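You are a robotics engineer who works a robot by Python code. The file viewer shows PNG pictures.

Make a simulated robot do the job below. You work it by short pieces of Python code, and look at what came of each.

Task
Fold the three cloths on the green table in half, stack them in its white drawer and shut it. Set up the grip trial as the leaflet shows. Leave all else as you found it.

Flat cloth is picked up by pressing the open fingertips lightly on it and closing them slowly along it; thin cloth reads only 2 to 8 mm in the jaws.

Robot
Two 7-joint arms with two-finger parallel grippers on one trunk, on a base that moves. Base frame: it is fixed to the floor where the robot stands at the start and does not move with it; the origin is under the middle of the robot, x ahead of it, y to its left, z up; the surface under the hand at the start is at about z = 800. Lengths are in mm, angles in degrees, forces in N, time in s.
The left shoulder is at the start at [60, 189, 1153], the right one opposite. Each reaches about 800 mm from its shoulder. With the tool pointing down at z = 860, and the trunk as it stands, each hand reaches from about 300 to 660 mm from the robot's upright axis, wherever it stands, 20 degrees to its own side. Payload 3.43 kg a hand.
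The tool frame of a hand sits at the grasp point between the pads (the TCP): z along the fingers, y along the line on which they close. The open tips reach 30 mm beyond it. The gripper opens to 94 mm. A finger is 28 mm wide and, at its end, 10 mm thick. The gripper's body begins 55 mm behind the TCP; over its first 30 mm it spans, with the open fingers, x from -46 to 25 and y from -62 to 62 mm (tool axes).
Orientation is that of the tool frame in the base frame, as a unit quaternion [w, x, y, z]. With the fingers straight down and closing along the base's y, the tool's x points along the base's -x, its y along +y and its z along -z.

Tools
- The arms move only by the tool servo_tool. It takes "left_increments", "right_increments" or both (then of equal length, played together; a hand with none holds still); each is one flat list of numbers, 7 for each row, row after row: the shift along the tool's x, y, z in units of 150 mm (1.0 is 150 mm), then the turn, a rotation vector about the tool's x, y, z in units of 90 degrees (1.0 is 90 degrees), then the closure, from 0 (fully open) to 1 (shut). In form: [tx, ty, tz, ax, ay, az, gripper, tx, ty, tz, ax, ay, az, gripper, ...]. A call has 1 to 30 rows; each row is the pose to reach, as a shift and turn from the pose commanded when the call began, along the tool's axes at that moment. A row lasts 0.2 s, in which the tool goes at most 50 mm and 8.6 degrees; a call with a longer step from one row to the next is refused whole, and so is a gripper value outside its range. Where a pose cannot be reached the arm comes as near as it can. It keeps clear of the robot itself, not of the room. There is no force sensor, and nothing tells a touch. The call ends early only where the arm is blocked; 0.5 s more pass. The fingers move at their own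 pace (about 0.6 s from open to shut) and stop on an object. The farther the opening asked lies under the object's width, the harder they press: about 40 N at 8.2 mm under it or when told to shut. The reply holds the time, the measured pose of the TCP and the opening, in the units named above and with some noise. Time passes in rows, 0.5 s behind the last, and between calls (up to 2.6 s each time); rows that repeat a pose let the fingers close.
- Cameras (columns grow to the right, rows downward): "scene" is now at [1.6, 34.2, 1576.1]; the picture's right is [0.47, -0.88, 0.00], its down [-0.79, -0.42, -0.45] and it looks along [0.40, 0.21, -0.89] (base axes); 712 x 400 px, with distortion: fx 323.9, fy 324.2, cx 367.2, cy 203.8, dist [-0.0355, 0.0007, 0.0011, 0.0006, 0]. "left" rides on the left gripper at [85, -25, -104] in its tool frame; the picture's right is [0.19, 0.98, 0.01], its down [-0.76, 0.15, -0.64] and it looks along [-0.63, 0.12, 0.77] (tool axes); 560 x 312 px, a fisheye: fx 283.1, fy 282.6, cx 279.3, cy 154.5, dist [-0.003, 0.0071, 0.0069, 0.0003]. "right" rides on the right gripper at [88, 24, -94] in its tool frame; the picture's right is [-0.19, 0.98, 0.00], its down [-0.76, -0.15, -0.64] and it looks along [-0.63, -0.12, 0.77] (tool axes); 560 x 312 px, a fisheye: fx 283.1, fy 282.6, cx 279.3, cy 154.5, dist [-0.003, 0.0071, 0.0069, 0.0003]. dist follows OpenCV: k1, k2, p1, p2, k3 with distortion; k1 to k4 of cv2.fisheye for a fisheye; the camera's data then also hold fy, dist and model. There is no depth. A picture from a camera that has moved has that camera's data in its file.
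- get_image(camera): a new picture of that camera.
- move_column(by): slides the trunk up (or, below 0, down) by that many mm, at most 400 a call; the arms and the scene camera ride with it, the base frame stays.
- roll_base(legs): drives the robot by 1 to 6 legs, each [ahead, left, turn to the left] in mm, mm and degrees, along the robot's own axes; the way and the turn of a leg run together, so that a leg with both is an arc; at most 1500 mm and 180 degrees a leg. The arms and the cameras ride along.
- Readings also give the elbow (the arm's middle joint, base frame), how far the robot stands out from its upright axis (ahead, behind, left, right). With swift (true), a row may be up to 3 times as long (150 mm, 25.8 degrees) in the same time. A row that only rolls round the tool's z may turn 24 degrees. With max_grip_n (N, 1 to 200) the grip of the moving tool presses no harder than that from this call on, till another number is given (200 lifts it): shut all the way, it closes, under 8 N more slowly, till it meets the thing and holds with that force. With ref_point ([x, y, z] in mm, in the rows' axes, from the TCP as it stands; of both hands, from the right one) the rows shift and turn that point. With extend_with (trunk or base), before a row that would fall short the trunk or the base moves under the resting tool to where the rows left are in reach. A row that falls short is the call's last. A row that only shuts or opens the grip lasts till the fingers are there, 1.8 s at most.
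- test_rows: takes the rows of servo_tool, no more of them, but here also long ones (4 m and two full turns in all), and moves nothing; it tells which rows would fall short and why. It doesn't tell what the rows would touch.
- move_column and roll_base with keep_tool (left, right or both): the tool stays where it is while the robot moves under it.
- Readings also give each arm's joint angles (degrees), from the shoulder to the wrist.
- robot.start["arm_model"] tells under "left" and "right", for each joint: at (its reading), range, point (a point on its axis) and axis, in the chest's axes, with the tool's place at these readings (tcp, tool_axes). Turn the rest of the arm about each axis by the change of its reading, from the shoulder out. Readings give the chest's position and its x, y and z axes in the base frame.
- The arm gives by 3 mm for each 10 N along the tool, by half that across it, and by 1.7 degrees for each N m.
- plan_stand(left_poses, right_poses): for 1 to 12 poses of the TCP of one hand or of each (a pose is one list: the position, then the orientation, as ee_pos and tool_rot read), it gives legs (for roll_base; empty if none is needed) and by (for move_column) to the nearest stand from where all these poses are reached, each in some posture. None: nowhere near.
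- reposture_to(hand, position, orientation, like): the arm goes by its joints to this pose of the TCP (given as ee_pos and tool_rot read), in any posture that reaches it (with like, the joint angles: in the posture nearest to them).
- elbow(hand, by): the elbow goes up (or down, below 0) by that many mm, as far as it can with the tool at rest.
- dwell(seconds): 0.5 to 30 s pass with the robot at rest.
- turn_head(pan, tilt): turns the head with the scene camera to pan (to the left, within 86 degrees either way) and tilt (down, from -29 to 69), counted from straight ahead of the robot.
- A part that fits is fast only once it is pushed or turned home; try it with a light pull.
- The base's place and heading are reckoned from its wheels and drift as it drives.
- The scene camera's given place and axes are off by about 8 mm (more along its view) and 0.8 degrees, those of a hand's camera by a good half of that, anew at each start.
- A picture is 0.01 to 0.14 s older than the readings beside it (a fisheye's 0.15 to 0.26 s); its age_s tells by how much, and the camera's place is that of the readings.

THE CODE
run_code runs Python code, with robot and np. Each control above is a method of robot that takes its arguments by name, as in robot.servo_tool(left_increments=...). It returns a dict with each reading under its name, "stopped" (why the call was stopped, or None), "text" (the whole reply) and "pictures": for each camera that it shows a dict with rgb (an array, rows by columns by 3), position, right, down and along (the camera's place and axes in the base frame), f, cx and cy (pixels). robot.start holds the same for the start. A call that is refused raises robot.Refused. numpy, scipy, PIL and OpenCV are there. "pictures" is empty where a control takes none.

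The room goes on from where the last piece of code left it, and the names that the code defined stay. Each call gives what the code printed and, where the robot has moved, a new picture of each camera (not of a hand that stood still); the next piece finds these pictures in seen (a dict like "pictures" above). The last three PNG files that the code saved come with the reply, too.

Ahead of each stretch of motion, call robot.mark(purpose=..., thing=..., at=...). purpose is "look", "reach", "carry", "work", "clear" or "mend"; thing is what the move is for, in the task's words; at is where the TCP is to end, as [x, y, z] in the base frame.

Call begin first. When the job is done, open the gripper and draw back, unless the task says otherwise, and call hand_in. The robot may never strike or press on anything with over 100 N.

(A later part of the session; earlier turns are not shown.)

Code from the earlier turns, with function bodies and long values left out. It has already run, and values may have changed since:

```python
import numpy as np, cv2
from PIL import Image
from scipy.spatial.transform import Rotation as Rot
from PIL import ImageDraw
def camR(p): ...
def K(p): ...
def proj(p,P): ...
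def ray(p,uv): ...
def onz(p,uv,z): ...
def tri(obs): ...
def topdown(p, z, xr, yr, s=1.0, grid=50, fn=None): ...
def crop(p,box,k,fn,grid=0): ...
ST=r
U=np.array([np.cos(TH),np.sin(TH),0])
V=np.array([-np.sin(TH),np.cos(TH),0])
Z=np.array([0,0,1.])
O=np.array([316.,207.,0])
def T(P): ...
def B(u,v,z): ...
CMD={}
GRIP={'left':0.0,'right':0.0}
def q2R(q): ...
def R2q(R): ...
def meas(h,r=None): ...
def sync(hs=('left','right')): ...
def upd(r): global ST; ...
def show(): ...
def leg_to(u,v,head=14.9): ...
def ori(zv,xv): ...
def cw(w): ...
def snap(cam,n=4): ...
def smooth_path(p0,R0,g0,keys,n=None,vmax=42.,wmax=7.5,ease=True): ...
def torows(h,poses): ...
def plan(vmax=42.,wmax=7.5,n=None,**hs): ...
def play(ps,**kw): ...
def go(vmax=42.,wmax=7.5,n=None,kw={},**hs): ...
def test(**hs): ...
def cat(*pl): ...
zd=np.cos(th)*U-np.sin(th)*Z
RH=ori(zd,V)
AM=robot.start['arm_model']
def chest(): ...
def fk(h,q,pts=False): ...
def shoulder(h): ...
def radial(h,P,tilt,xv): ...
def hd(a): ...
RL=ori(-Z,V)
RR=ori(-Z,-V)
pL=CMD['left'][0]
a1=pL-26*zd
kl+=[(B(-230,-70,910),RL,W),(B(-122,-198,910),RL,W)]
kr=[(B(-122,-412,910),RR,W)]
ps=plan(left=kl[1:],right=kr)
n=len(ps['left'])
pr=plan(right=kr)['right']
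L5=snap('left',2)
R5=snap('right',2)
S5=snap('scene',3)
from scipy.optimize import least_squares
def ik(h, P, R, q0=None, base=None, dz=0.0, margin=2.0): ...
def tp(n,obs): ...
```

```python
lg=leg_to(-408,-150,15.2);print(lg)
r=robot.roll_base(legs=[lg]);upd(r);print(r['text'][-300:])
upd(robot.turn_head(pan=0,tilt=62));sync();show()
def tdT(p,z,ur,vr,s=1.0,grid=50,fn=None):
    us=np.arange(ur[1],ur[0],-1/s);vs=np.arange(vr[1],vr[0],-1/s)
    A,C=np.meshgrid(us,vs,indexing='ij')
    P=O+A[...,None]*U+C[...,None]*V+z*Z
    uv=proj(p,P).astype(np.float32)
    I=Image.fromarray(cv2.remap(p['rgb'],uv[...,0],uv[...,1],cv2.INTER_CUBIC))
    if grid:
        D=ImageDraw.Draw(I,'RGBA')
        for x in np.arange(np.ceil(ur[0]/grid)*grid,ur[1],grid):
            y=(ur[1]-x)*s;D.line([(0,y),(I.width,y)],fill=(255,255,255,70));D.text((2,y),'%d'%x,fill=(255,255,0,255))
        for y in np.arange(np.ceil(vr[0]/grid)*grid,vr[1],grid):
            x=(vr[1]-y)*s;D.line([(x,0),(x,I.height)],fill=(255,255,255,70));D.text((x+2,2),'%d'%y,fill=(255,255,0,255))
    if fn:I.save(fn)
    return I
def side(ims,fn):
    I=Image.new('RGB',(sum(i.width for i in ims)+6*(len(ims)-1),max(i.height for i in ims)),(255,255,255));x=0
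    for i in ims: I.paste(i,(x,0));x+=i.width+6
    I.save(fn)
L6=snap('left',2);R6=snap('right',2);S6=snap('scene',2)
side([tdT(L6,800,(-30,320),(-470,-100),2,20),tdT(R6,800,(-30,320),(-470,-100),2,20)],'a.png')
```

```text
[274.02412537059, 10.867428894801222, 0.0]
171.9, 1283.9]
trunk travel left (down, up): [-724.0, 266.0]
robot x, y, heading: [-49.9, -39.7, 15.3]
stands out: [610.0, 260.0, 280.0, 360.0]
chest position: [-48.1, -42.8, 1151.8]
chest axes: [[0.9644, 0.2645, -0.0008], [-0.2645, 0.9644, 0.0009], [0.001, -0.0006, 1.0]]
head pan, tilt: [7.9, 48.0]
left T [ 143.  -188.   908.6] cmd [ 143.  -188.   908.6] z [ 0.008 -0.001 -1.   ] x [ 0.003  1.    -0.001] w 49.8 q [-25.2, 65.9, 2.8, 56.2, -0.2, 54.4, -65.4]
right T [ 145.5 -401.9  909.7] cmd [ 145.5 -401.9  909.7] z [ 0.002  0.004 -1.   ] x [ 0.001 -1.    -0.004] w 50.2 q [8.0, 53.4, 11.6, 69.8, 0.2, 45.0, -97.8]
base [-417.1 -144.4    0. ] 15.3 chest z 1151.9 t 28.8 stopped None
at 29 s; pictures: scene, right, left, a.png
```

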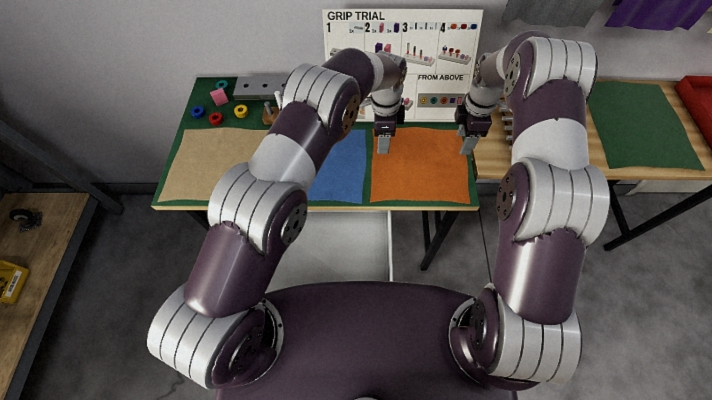

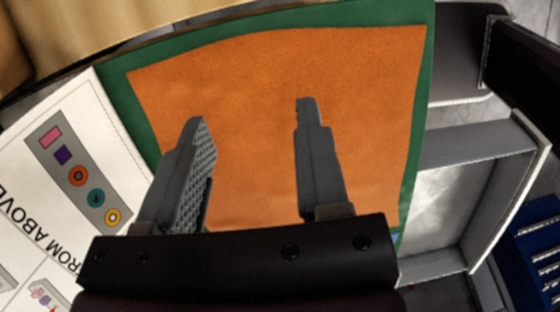

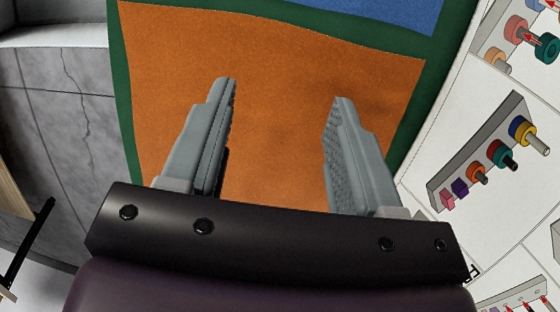

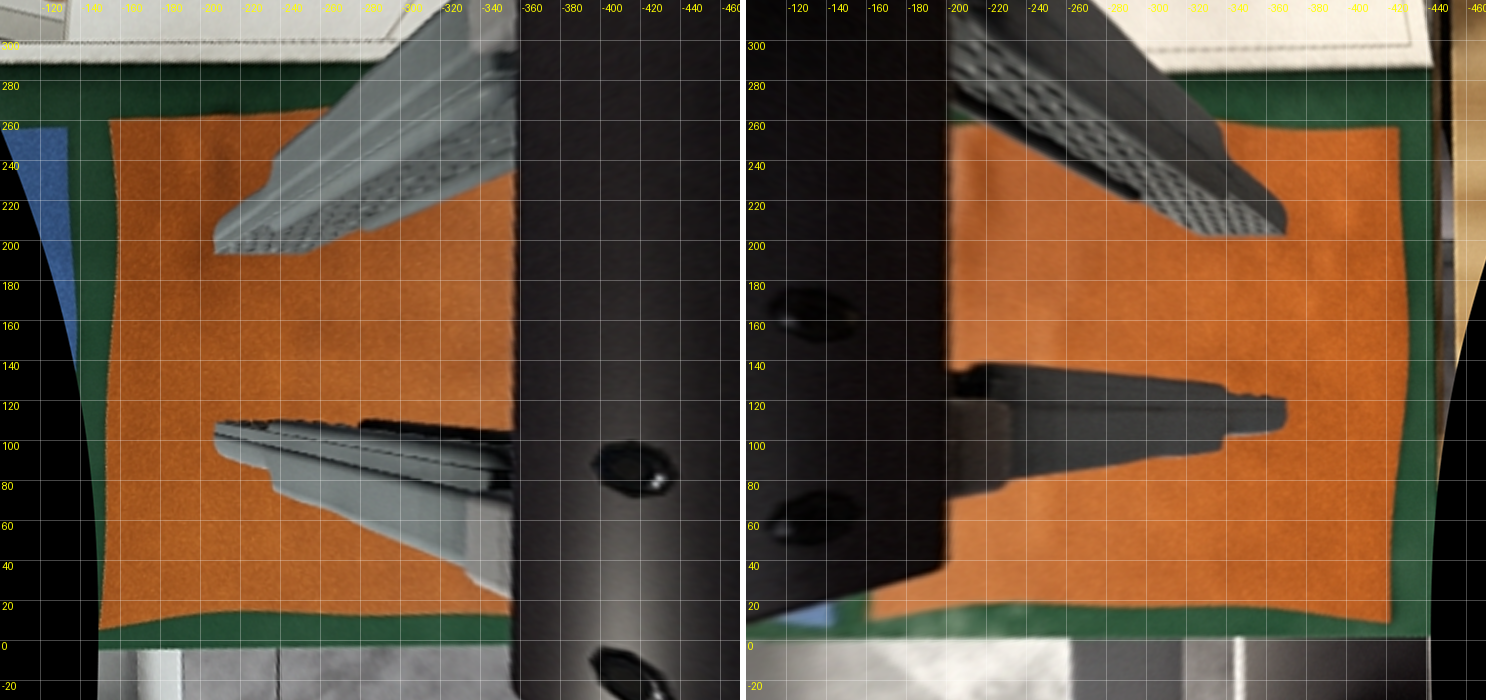

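```python
def overlay(p,box,k,polys,fn=None,grid=10):
    I=crop(p,box,k,'_t.jpg',grid);D=ImageDraw.Draw(I,'RGBA')
    for pts,col in polys:
        uv=proj(p,np.array(pts));xy=[((a-box[0]+.5)*k,(b-box[1]+.5)*k) for a,b in uv]
        if len(xy)>1: D.line(xy,fill=col,width=1)
        else: D.ellipse([xy[0][0]-3,xy[0][1]-3,xy[0][0]+3,xy[0][1]+3],outline=col)
    if fn:I.save(fn)
    return I
def fingers(h,w=None,pose=None):
    p,R=pose or meas(h);w=ST[h+'_gripper_width'] if w is None else w;out=[]
    for s in(-1,1):
        y=s*w/2
        for q in ([(14,y,-10),(14,y,30),(-14,y,30),(-14,y,-10)],[(14,y,30),(14,y+s*10,30)]):
            out.append(([p+R@np.array(a) for a in q],(0,255,0,255)))
    return out
overlay(L6,(180,60,400,210),6,fingers('left'),'a.png')
overlay(R6,(150,80,370,230),6,fingers('right'),'b.png')
crop(np.ascontiguousarray(np.rot90(L6['rgb'][0:280,410:560],1)),(0,0,280,150),5,'c.png')
```

```text
at 29 s; pictures: a.png, b.png, c.png
```

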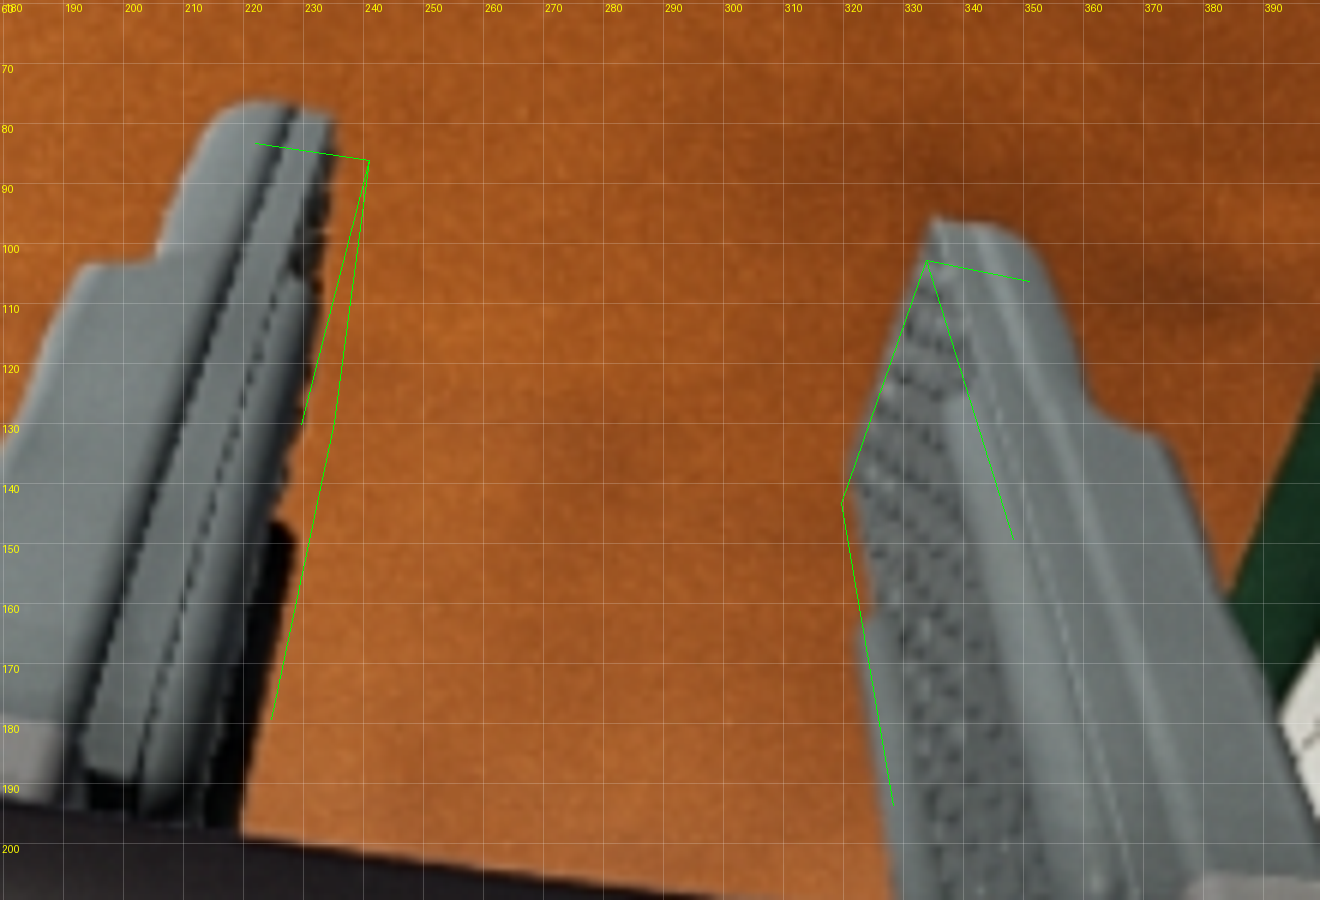

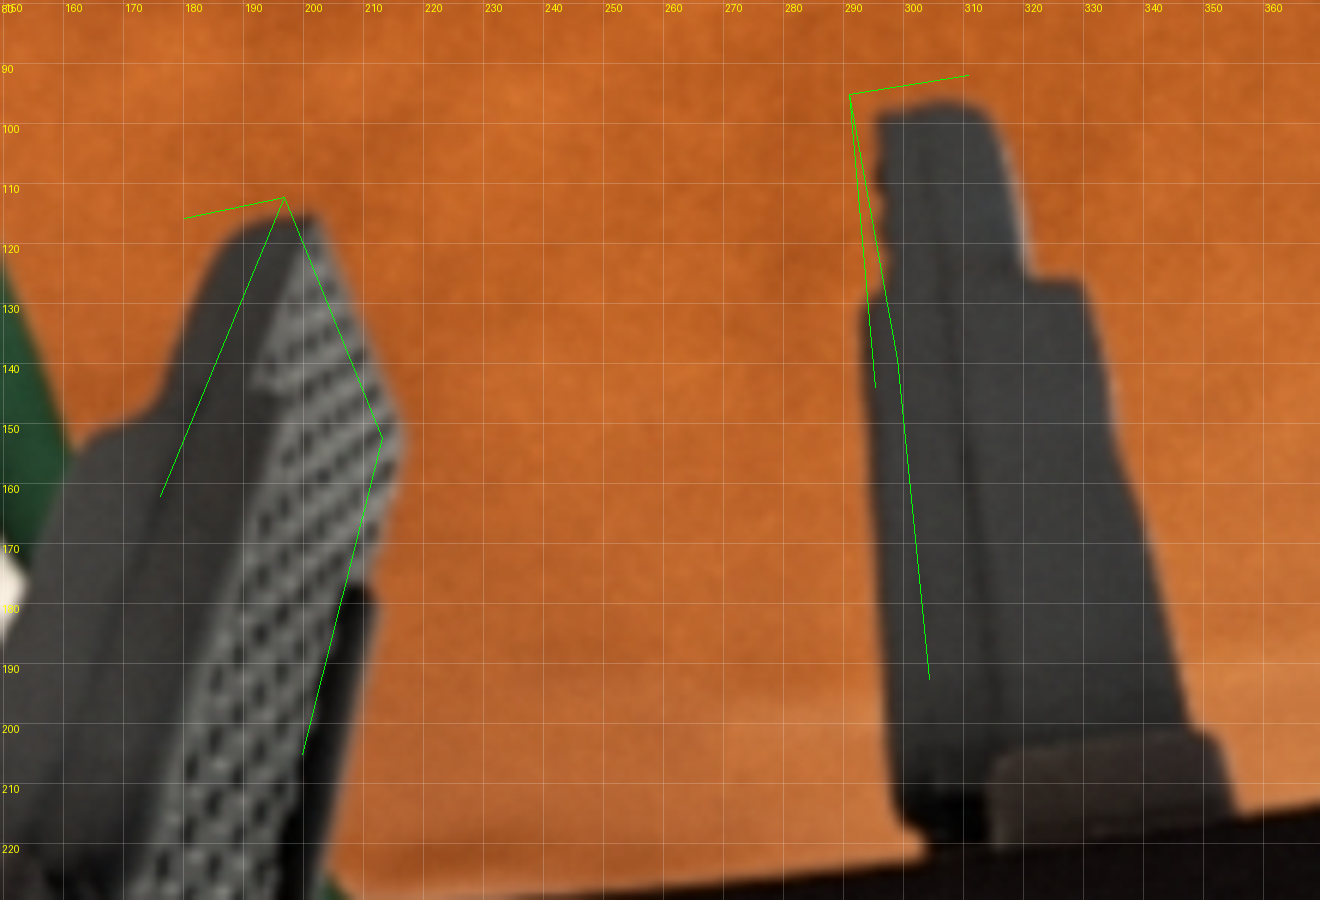

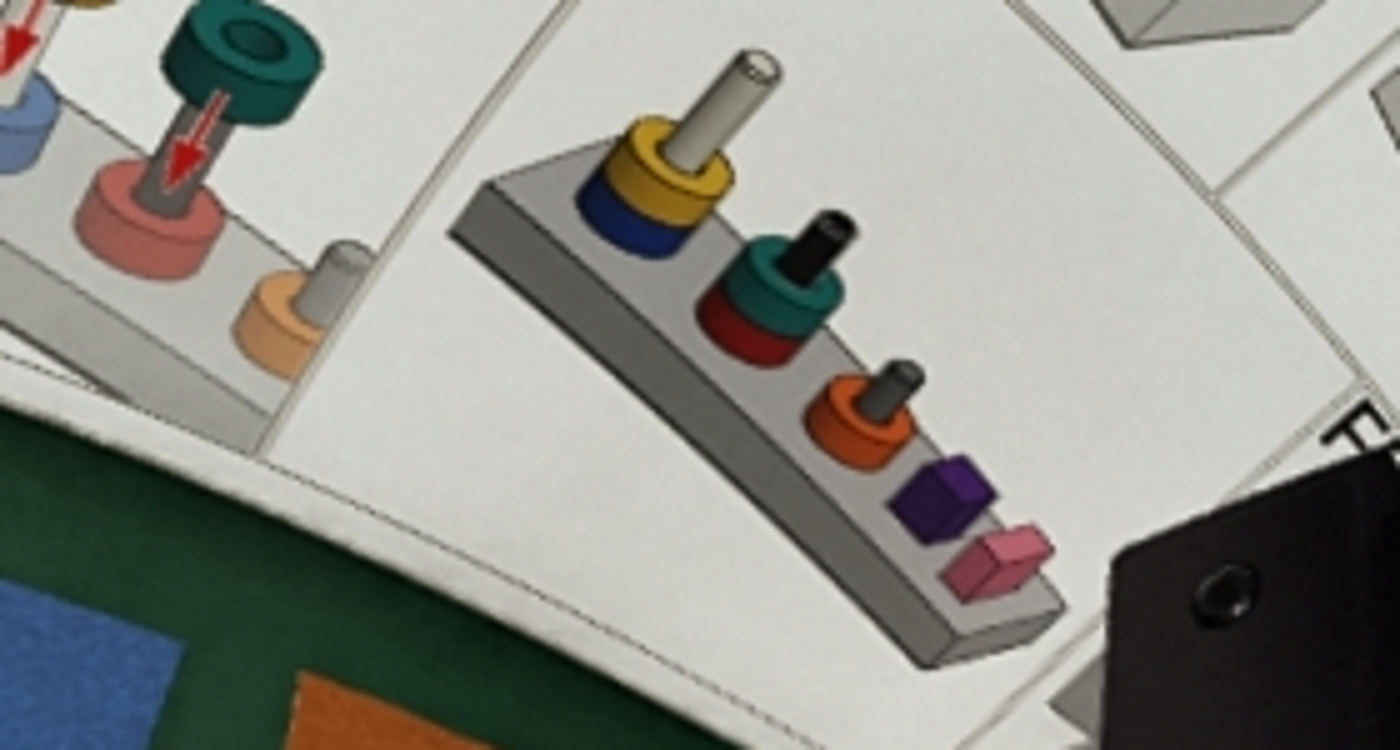

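```python
_play=play
def play(ps,**kw):
    n=len(next(iter(ps.values())))
    for i in range(0,n,30):
        a={h+'_increments':torows(h,p[i:i+30]) for h,p in ps.items()}
        r=robot.servo_tool(**a,**kw);upd(r)
        for h,p in ps.items():
            q=p[i:i+30][-1];CMD[h]=(q[0].copy(),q[1].copy());GRIP[h]=q[2]
        extra=[l for l in r['text'].split('\n') if not any(l.startswith(k) for k in('time_s','left','right','trunk travel','robot x','stands','chest','head'))]
        if extra: print(extra)
        if r['stopped']:
            print('STOPPED',r['stopped']);sync(ps.keys());return r
    return r
def lag(hs=('left','right')): return {h:(T(meas(h)[0])-T(CMD[h][0])).round(1).tolist() for h in hs}
W=cw(60)
gl,gr=(136,-186),(136,-400)
robot.mark(purpose='reach',thing='orange cloth',at=B(*gl,829).tolist())
go(vmax=25,left=[(B(*gl,838),RL,W)],right=[(B(*gr,838),RR,W)]);print(lag());show()
L7=snap('left',2);R7=snap('right',2)
side([tdT(L7,800,(-30,320),(-470,-100),2,20),tdT(R7,800,(-30,320),(-470,-100),2,20)],'a.png')
```

```text
{'left': [-1.1, 1.5, 0.1], 'right': [-1.4, 0.2, 1.4]}
left T [ 134.9 -184.5  838.1] cmd [ 136. -186.  838.] z [ 0.003  0.002 -1.   ] x [0.003 1.    0.002] w 60.0 q [-25.2, 72.9, 5.1, 53.4, -0.3, 48.3, -65.3]
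right T [ 134.6 -399.8  839.4] cmd [ 136. -400.  838.] z [-0.    -0.003 -1.   ] x [ 0.001 -1.     0.003] w 59.7 q [7.8, 60.0, 14.8, 67.8, -0.1, 37.3, -97.4]
base [-417.1 -144.4    0. ] 15.3 chest z 1151.9 t 31.2 stopped None
at 31 s; pictures: scene, right, left, a.png
```

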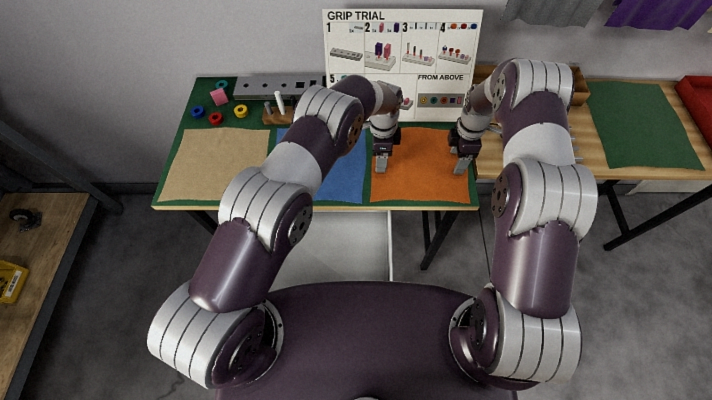

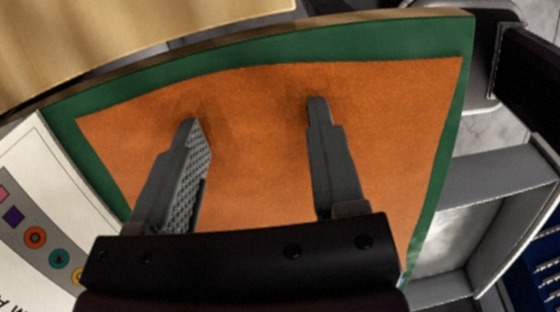

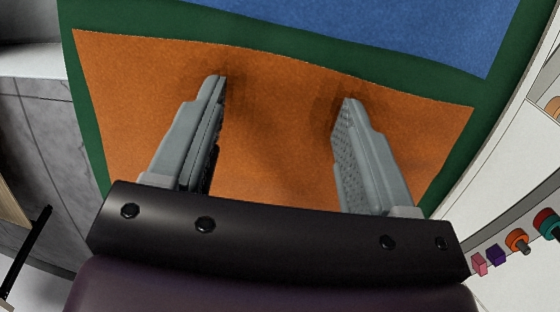

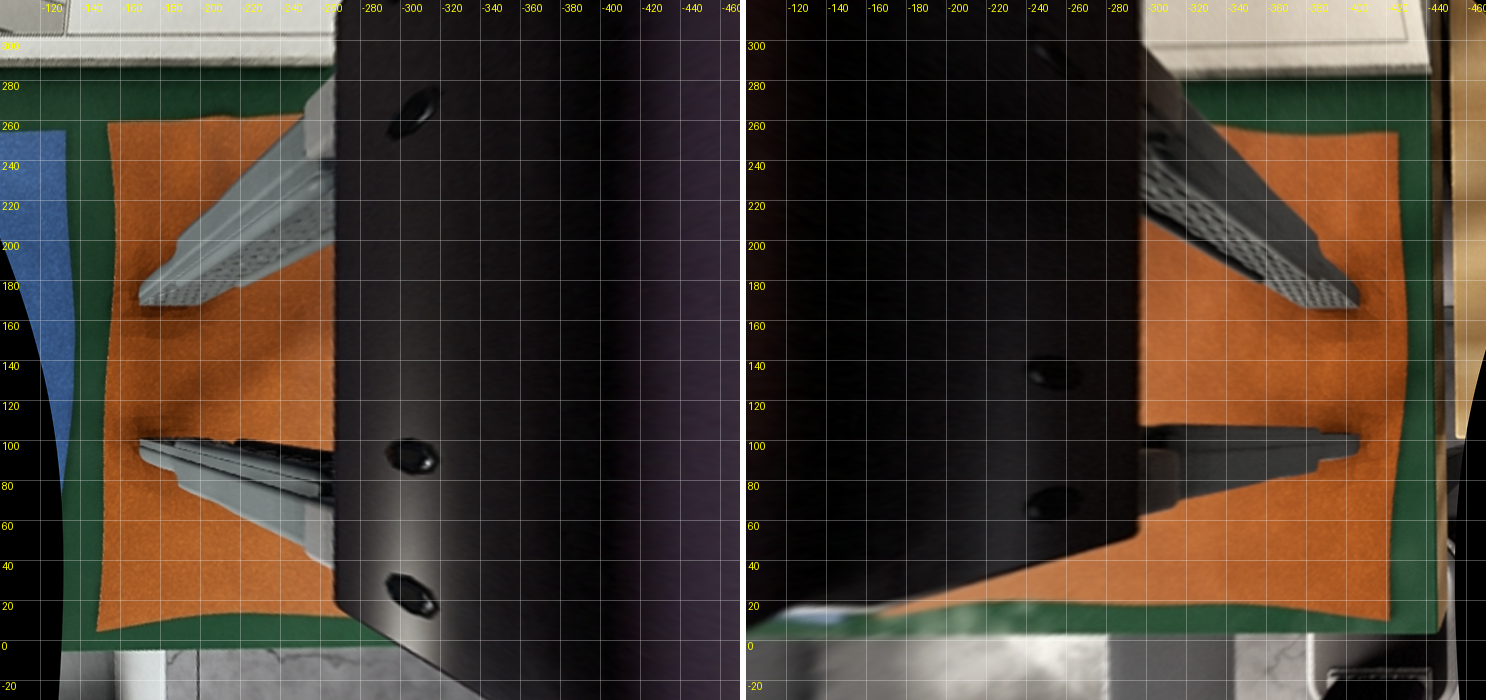

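```python
def touch(hs,z0,step=2.0,zmin=815,thr=1.2):
    l0={h:lag((h,))[h][2] for h in hs};todo=list(hs);z=z0;res={}
    while todo and z>=zmin:
        go(vmax=6,**{h:[(np.r_[CMD[h][0][:2],z],CMD[h][1],GRIP[h])] for h in todo})
        l=lag(todo);print(z,l)
        for h in list(todo):
            if l[h][2]-l0[h]>thr: todo.remove(h);res[h]=meas(h)[0][2]
        z-=step
    return res
print(touch(('left','right'),827,2.5));show()
```

```text
827 {'left': [-0.3, 1.5, 2.9], 'right': [-1.6, 0.9, 3.4]}
{'left': np.float64(829.9), 'right': np.float64(830.4)}
left T [ 135.7 -184.5  829.9] cmd [ 136. -186.  827.] z [ 0.005  0.004 -1.   ] x [0.003 1.    0.004] w 59.7 q [-25.2, 74.6, 4.9, 51.9, -0.4, 48.2, -65.1]
right T [ 134.4 -399.1  830.4] cmd [ 136. -400.  827.] z [ 0.001 -0.002 -1.   ] x [ 0.001 -1.     0.002] w 59.7 q [7.7, 61.4, 14.9, 66.8, -0.2, 36.6, -97.2]
base [-417.2 -144.4    0. ] 15.3 chest z 1152.2 t 32.1 stopped None
at 32 s; pictures: scene, right, left
```

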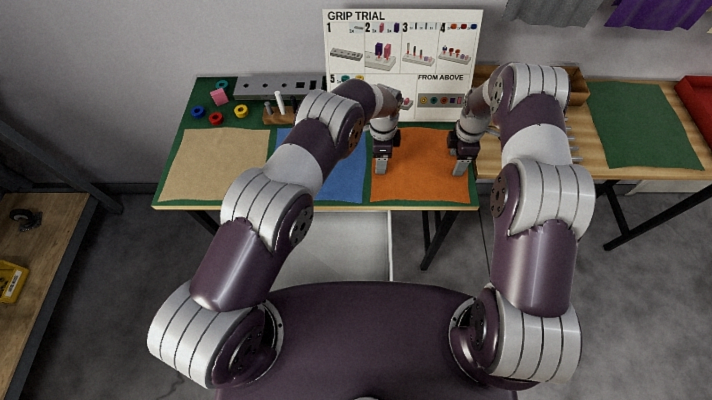

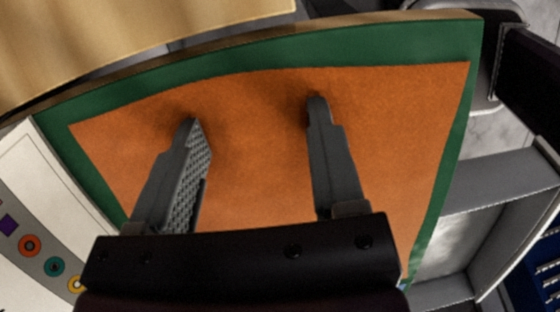

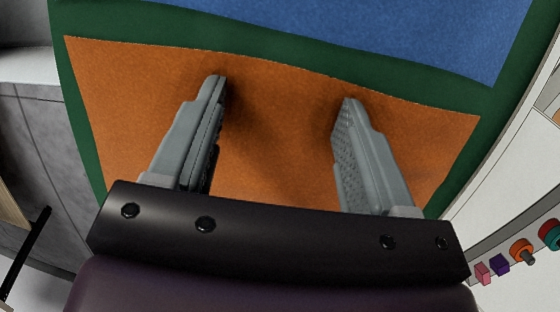

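```python
r=robot.get_image(camera='left');print([k for k in r]);
if 'left_ee_pos' in r: upd(r);print(lag())
def hold(h,gs): return [(CMD[h][0],CMD[h][1],g) for g in gs]
robot.mark(purpose='work',thing='orange cloth',at=CMD['left'][0].tolist())
gs=list(np.linspace(W,1,10)[1:])+[1]
play({h:hold(h,gs) for h in('left','right')});print(lag());show()
```

```text
['stopped', 'text', 'taken', 'pictures']
{'left': [0.5, 1.4, 2.7], 'right': [-1.4, 1.1, 3.9]}
left T [ 136.5 -184.6  829.7] cmd [ 136. -186.  827.] z [ 0.007  0.    -1.   ] x [0.003 1.    0.   ] w 1.9 q [-25.1, 74.7, 4.9, 51.8, -0.2, 48.1, -65.4]
right T [ 134.6 -398.9  830.9] cmd [ 136. -400.  827.] z [-0.001  0.002 -1.   ] x [ 0.001 -1.    -0.002] w 2.3 q [7.8, 61.6, 14.7, 66.5, 0.2, 37.2, -97.5]
base [-417.1 -144.4    0. ] 15.3 chest z 1152.0 t 35.7 stopped None
at 36 s; pictures: scene, right, left
```

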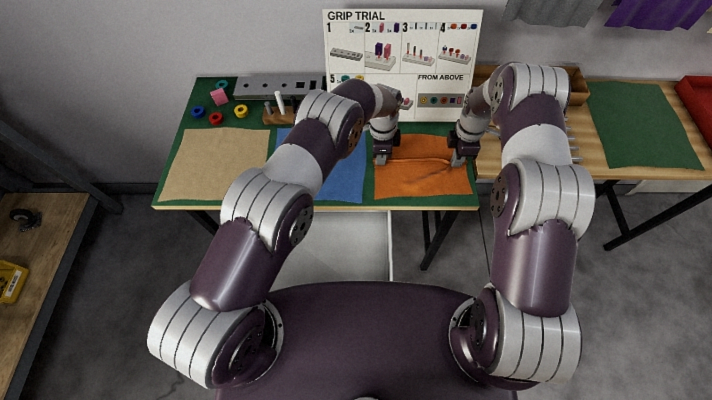

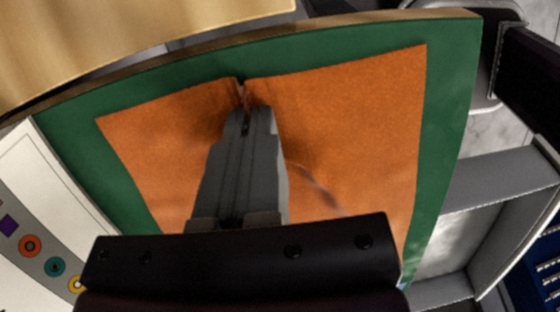

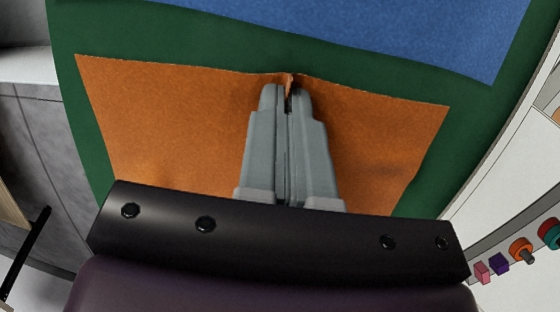

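```python
robot.mark(purpose='work',thing='orange cloth',at=B(60,-186,955).tolist())
go(vmax=22,left=[(B(130,-186,880),RL,1),(B(100,-186,940),RL,1),(B(60,-186,958),RL,1)],right=[(B(130,-400,880),RR,1),(B(100,-400,940),RR,1),(B(60,-400,958),RR,1)]);show()
S8=snap('scene',2);crop(S8,(330,100,520,250),7,'a.png',10)
```

```text
left T [  59.4 -184.6  959. ] cmd [  60. -186.  958.] z [ 0.004 -0.002 -1.   ] x [ 0.003  1.    -0.002] w 1.9 q [-28.9, 42.7, 11.8, 80.6, 0.0, 44.5, -61.7]
right T [  58.5 -399.3  959.7] cmd [  60. -400.  958.] z [-0.004  0.005 -1.   ] x [ 0.001 -1.    -0.005] w 2.3 q [9.2, 31.4, 19.3, 92.5, 0.2, 37.0, -98.9]
base [-417.1 -144.4    0. ] 15.3 chest z 1152.0 t 38.0 stopped None
at 38 s; pictures: scene, right, left, a.png
```

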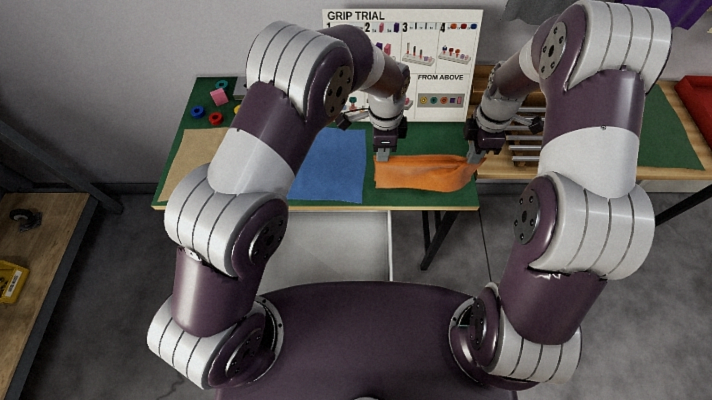

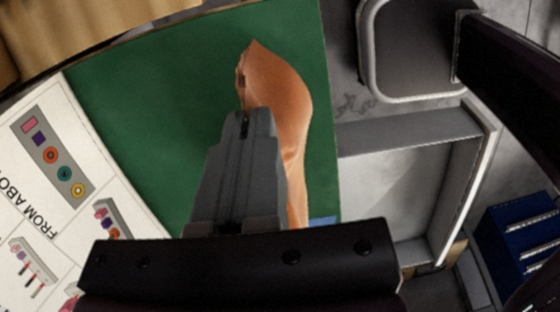

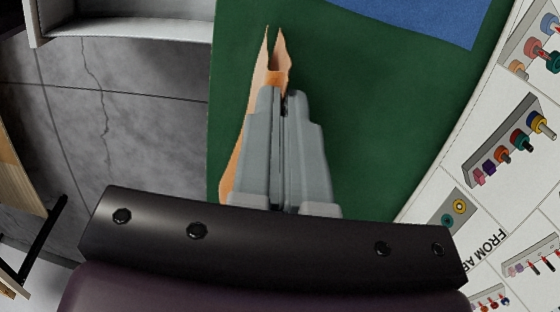

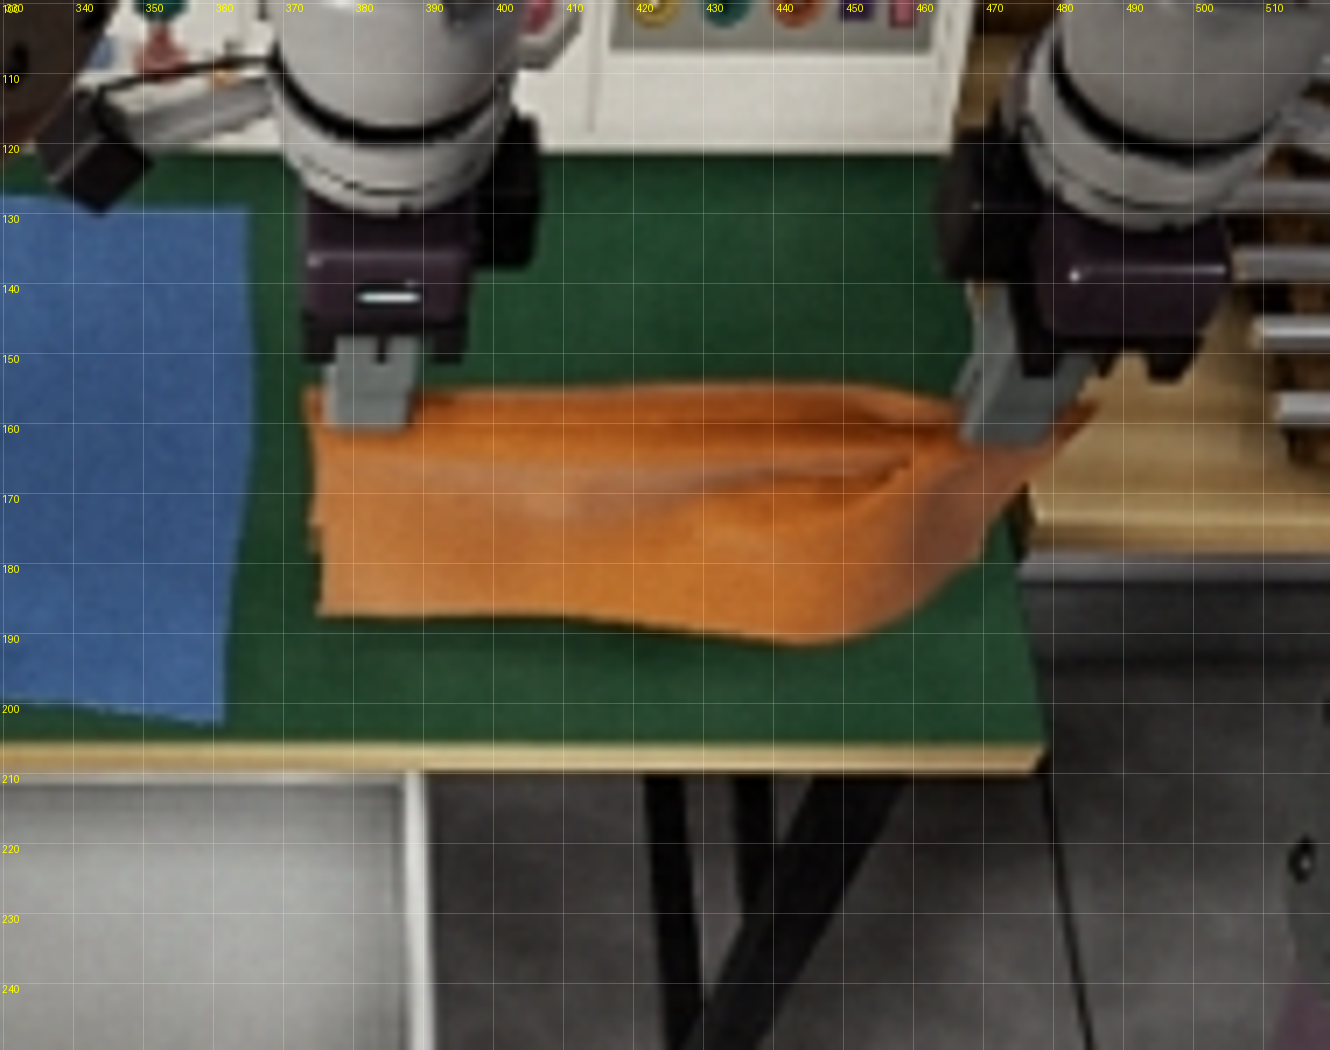

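```python
def both(pts,hw,g,vc=None):
    return dict(left=[(B(u,v+hw,z),RL,g) for u,v,z in pts],right=[(B(u,v-hw,z),RR,g) for u,v,z in pts])
HW=107
ks=both([(0,-200,955),(-35,-60,935),(-42,0,885),(-42,0,818)],HW,1)
ps=plan(vmax=36,**ks);print(len(ps['left']))
ex=both([(-60,0,790),(-110,0,745),(-160,0,702),(-200,0,705),(-200,0,800)],HW,1)
r=robot.test_rows(**{h+'_increments':torows(h,ps[h]+ex[h]) for h in ps});print(r['text'])
if 'every row' in r['text']:
    robot.mark(purpose='carry',thing='orange cloth',at=B(-160,HW,702).tolist())
    play(ps);show()
    L9=snap('left',2);R9=snap('right',2);S9=snap('scene',2)
    crop(L9,(0,0,560,230),2,'a.png',20);crop(R9,(0,0,560,230),2,'b.png',20);crop(S9,(230,170,430,300),6,'c.png',10)
```

```text
13
every row is in reach
left T [-42.8 110.2 818.3] cmd [-42. 107. 818.] z [-0.002 -0.001 -1.   ] x [ 0.005  1.    -0.001] w 1.9 q [11.6, 38.9, 33.7, 102.0, 0.1, 5.4, -102.4]
right T [ -43.6 -104.6  819.7] cmd [ -42. -107.  818.] z [ 0.003  0.002 -1.   ] x [ 0.004 -1.    -0.002] w 2.3 q [-36.1, 44.8, 29.4, 89.0, -0.1, 16.4, -53.6]
base [-417.2 -144.4    0. ] 15.3 chest z 1152.0 t 42.5 stopped None
at 43 s; pictures: scene, right, left, a.png, b.png, c.png
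```

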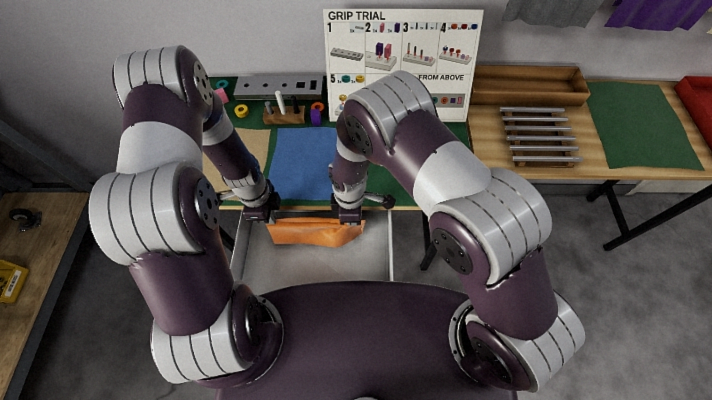

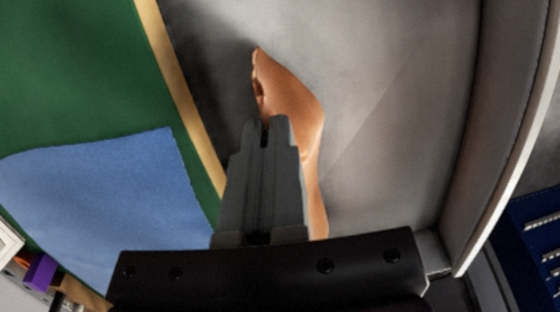

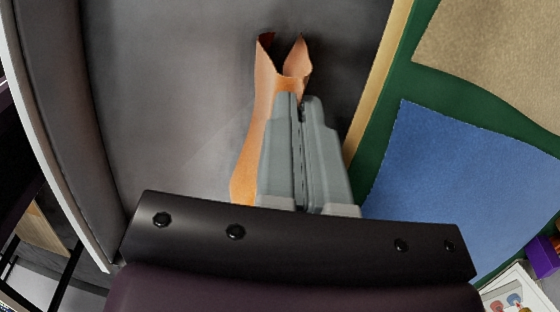

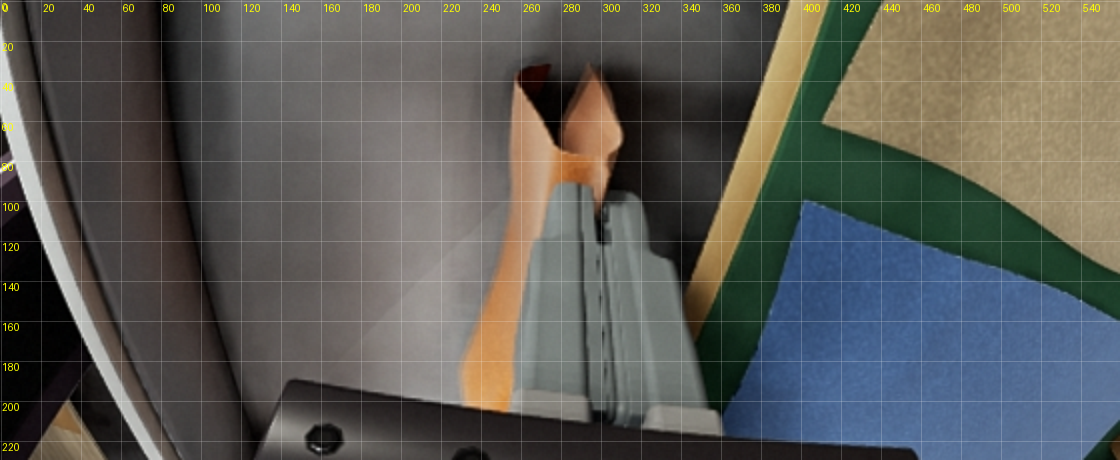

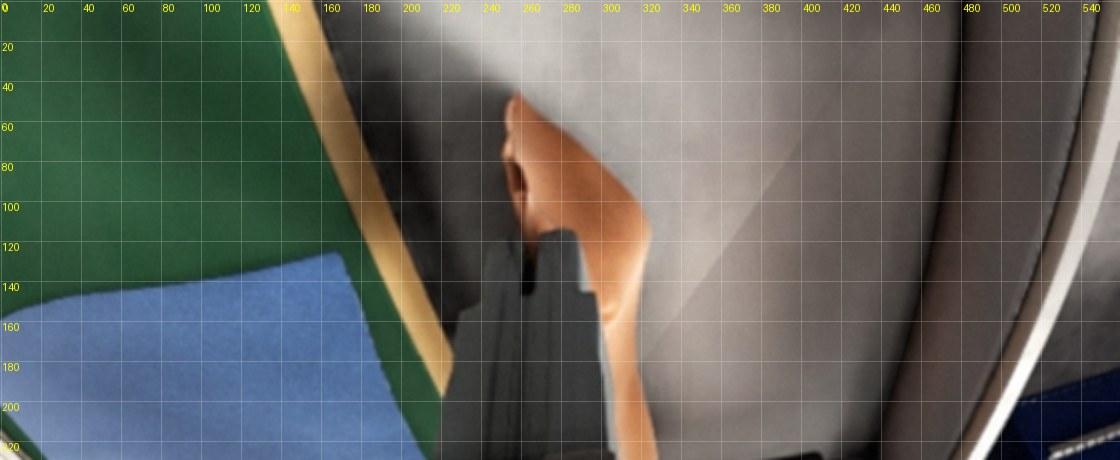

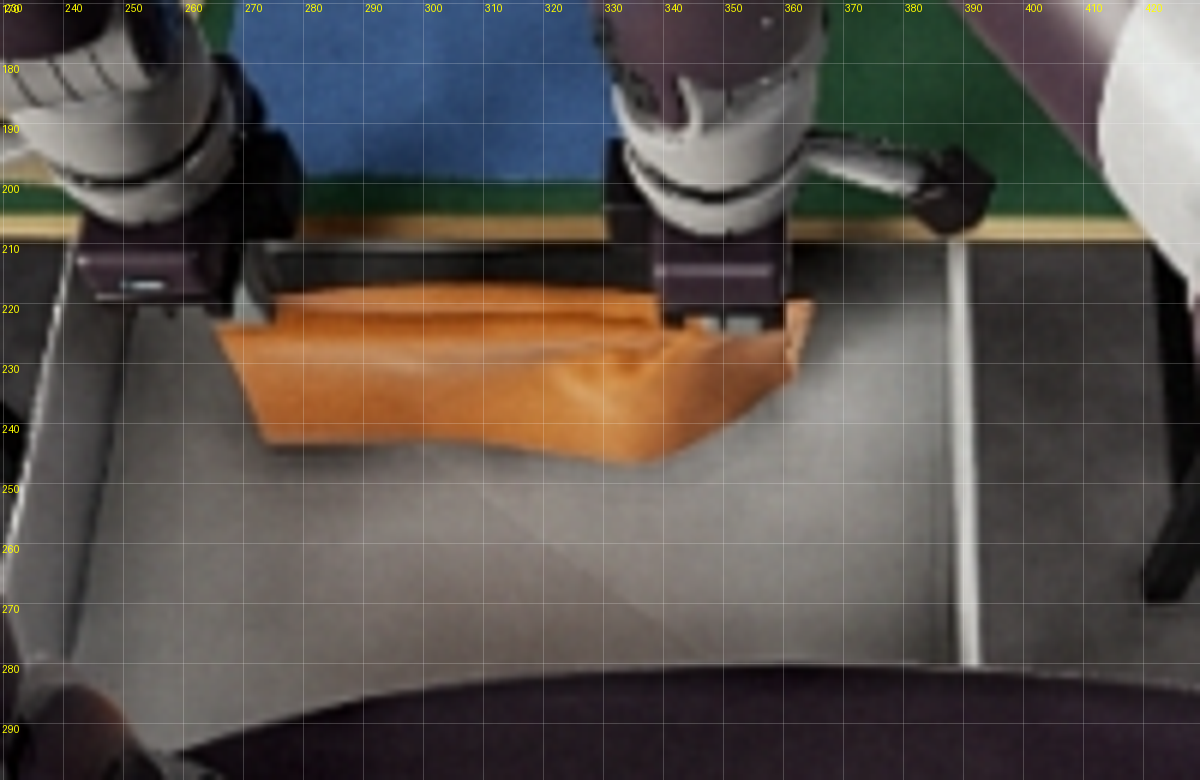

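```python
def onplane(p,uv,n,P0):
    r=ray(p,uv);t=((P0-p['position'])@n)/(r@n);return (p['position']+r*t[:,None]).squeeze()
for u in (-252,-246,-240):
    print(u,'L',T(onplane(L9,[(80,20),(88,90),(118,195)],U,B(u,0,0))).round().tolist(),'R',T(onplane(R9,[(479,30),(466,120),(440,215)],U,B(u,0,0))).round().tolist())
print('wall top L',T(onz(L9,[(17,20),(40,110),(80,210)],753)).round().tolist(),'R',T(onz(R9,[(546,20),(520,120),(476,210)],753)).round().tolist())
print('panel top L',T(onz(L9,[(7,20),(30,110),(75,210)],766)).round().tolist(),'R',T(onz(R9,[(556,50),(530,130),(484,220)],766)).round().tolist())
print('left wall top',T(onz(S9,[(241,211),(230,263)],753)).round().tolist())
for v in (205,211,217): print(v,T(onplane(S9,[(251.5,222),(241.5,279)],V,B(0,v,0))).round().tolist())
tp('corner',[(L9,(259,36)),(S9,(274,243.3))])
tp('corner r',[(R9,(257,45)),(S9,(361,233))])
```

```text
-252 L [[-252.0, 128.0, 681.0], [-252.0, 50.0, 684.0], [-252.0, -130.0, 675.0]] R [[-252.0, -114.0, 672.0], [-252.0, -7.0, 674.0], [-252.0, 166.0, 679.0]]
-246 L [[-246.0, 130.0, 689.0], [-246.0, 54.0, 691.0], [-246.0, -119.0, 683.0]] R [[-246.0, -117.0, 679.0], [-246.0, -13.0, 682.0], [-246.0, 155.0, 687.0]]
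-240 L [[-240.0, 132.0, 697.0], [-240.0, 59.0, 699.0], [-240.0, -109.0, 691.0]] R [[-240.0, -119.0, 687.0], [-240.0, -19.0, 690.0], [-240.0, 143.0, 694.0]]
wall top L [[-263.0, 150.0, 753.0], [-261.0, 66.0, 753.0], [-260.0, -74.0, 753.0]] R [[-256.0, -149.0, 753.0], [-255.0, -60.0, 753.0], [-243.0, 61.0, 753.0]]
panel top L [[-260.0, 154.0, 766.0], [-259.0, 75.0, 766.0], [-253.0, -56.0, 766.0]] R [[-259.0, -131.0, 766.0], [-257.0, -58.0, 766.0], [-250.0, 65.0, 766.0]]
left wall top [[3.0, 218.0, 753.0], [-150.0, 219.0, 753.0]]
205 [[-4.0, 205.0, 695.0], [-176.0, 205.0, 690.0]]
211 [[2.0, 211.0, 680.0], [-172.0, 211.0, 674.0]]
217 [[9.0, 217.0, 665.0], [-168.0, 217.0, 659.0]]
corner [-71.9 128.  694.1] [[0.7, 0.8], [-0.2, 0.2]]
corner r [ -35.3 -125.1  690.2] [[-0.4, 0.6], [0.1, 0.1]]
at 43 s; pictures: none, as the robot has not moved
```

```python
robot.mark(purpose='carry',thing='orange cloth',at=B(-160,HW,724).tolist())
go(vmax=16,**both([(-66,0,804),(-116,0,764),(-160,0,724)],HW,1));show();print(lag())
L9=snap('left',2);R9=snap('right',2)
crop(L9,(100,0,560,230),3,'a.png');crop(R9,(0,0,460,230),3,'b.png')
```

```text
left T [-160.7  109.1  724.5] cmd [-160.  107.  724.] z [-0.003  0.    -1.   ] x [0.005 1.    0.   ] w 1.9 q [18.0, 49.5, 49.9, 101.4, 0.3, -20.7, -108.9]
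right T [-161.2 -105.4  725.7] cmd [-160. -107.  724.] z [ 0.001 -0.004 -1.   ] x [ 0.004 -1.     0.004] w 2.3 q [-49.5, 56.7, 33.7, 95.0, 1.6, -5.4, -41.9]
base [-417.1 -144.4    0. ] 15.3 chest z 1152.2 t 46.0 stopped None
{'left': [-0.7, 2.1, 0.5], 'right': [-1.2, 1.6, 1.7]}
at 46 s; pictures: scene, right, left, a.png, b.png
```

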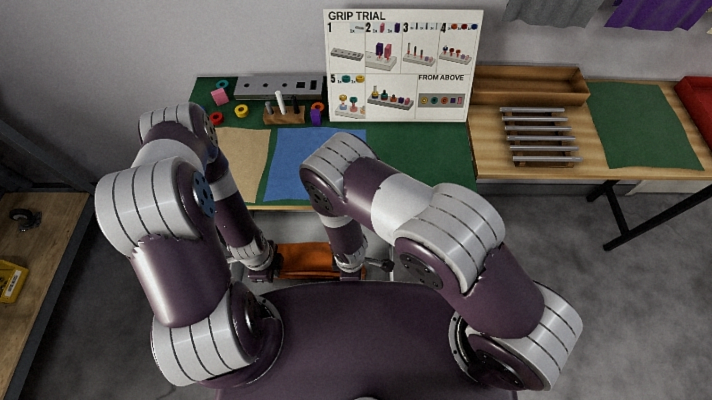

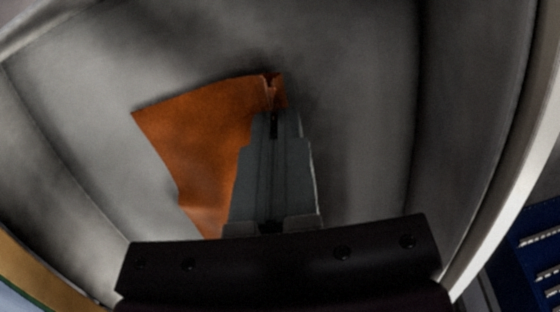

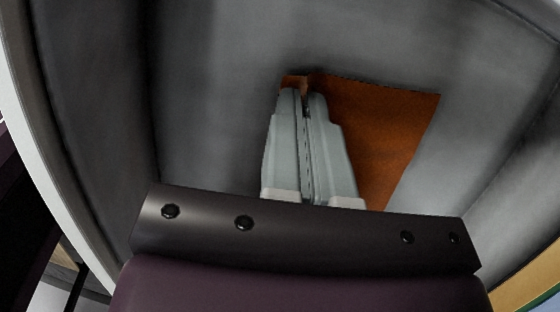

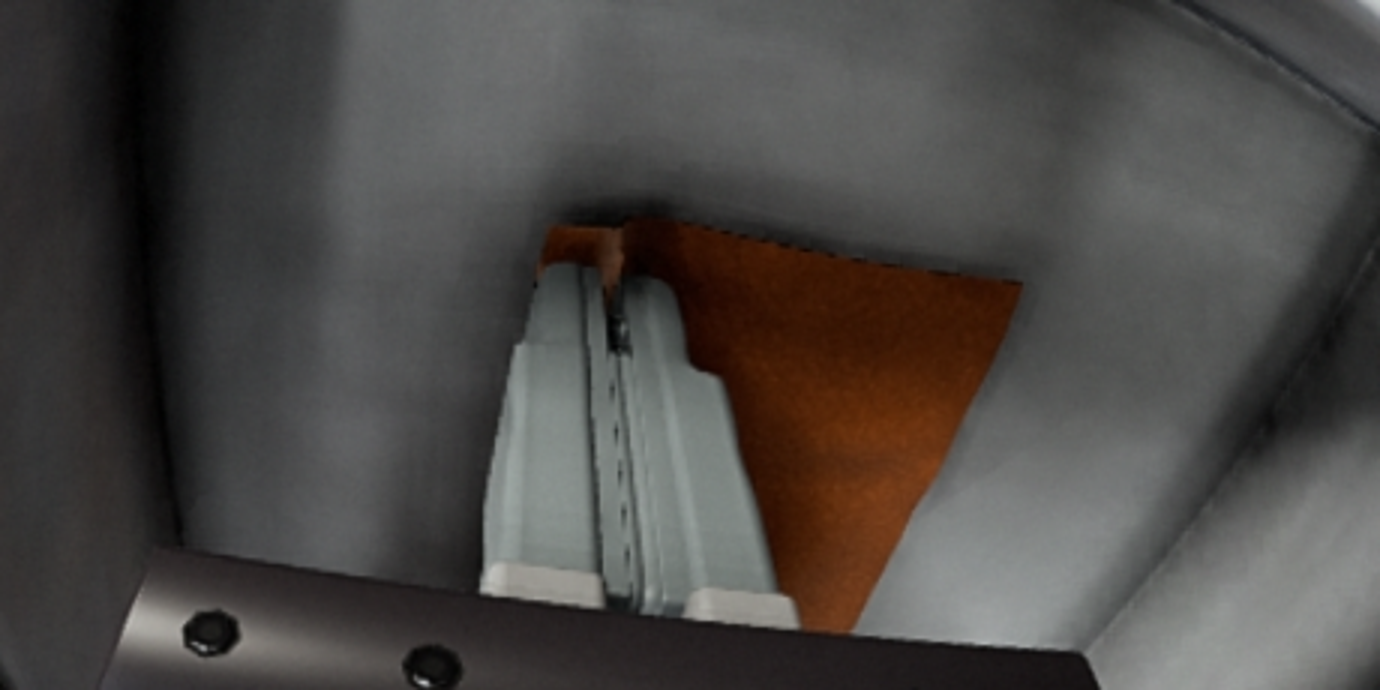

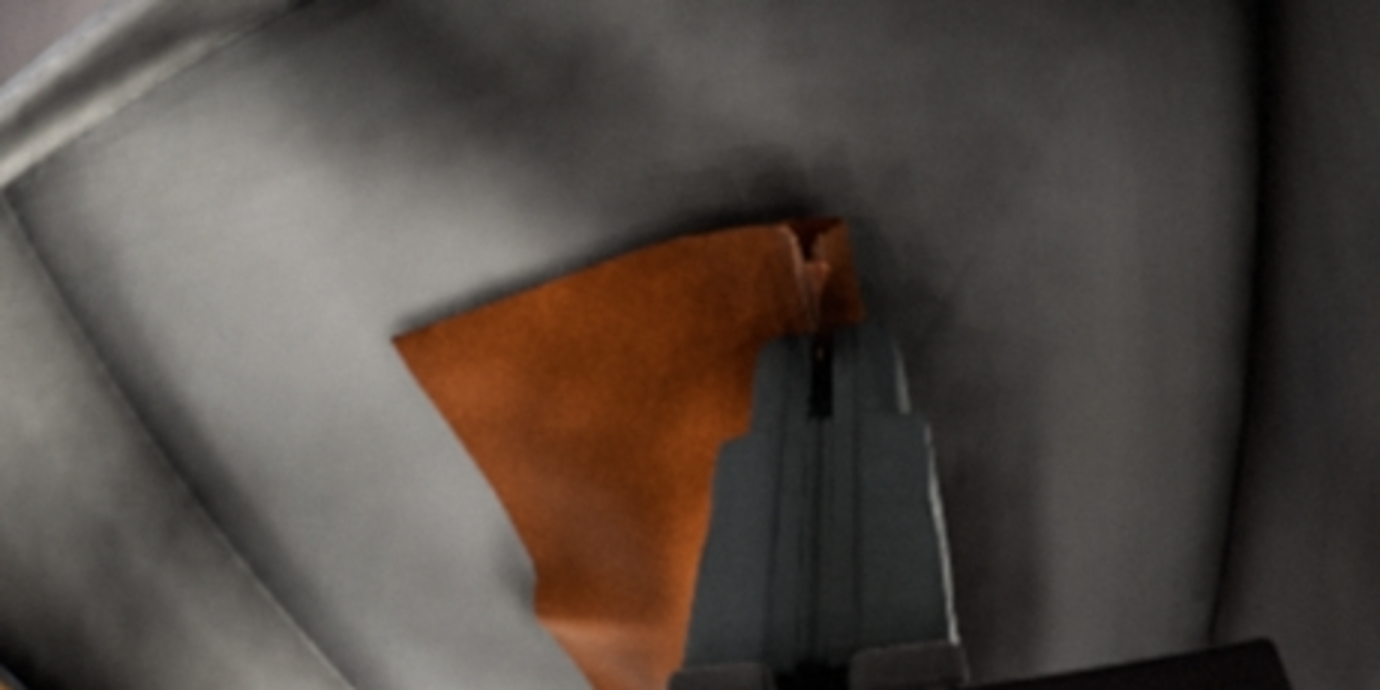

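```python
def gam(p,g=.55,gain=1.15):
    q=dict(p);q['rgb']=np.clip((p['rgb']/255.)**g*255*gain,0,255).astype(np.uint8);return q
L9=snap('left',10);R9=snap('right',10);S9=snap('scene',8)
a=crop(gam(L9),(270,55,450,135),8,'_t.jpg');b=crop(gam(R9),(120,55,300,135),8,'_t.jpg')
def vstack(ims,fn):
    I=Image.new('RGB',(max(i.width for i in ims),sum(i.height for i in ims)+6*(len(ims)-1)),(255,255,255));y=0
    for i in ims: I.paste(i,(0,y));y+=i.height+6
    I.save(fn)
vstack([a,b],'a.png')
side([tdT(gam(L9),690,(-260,0),(-170,170),2.2,20),tdT(gam(R9),690,(-260,0),(-170,170),2.2,20)],'b.png')
crop(gam(S9),(250,225,370,290),10,'c.png')
```

```text
at 46 s; pictures: a.png, b.png, c.png
```

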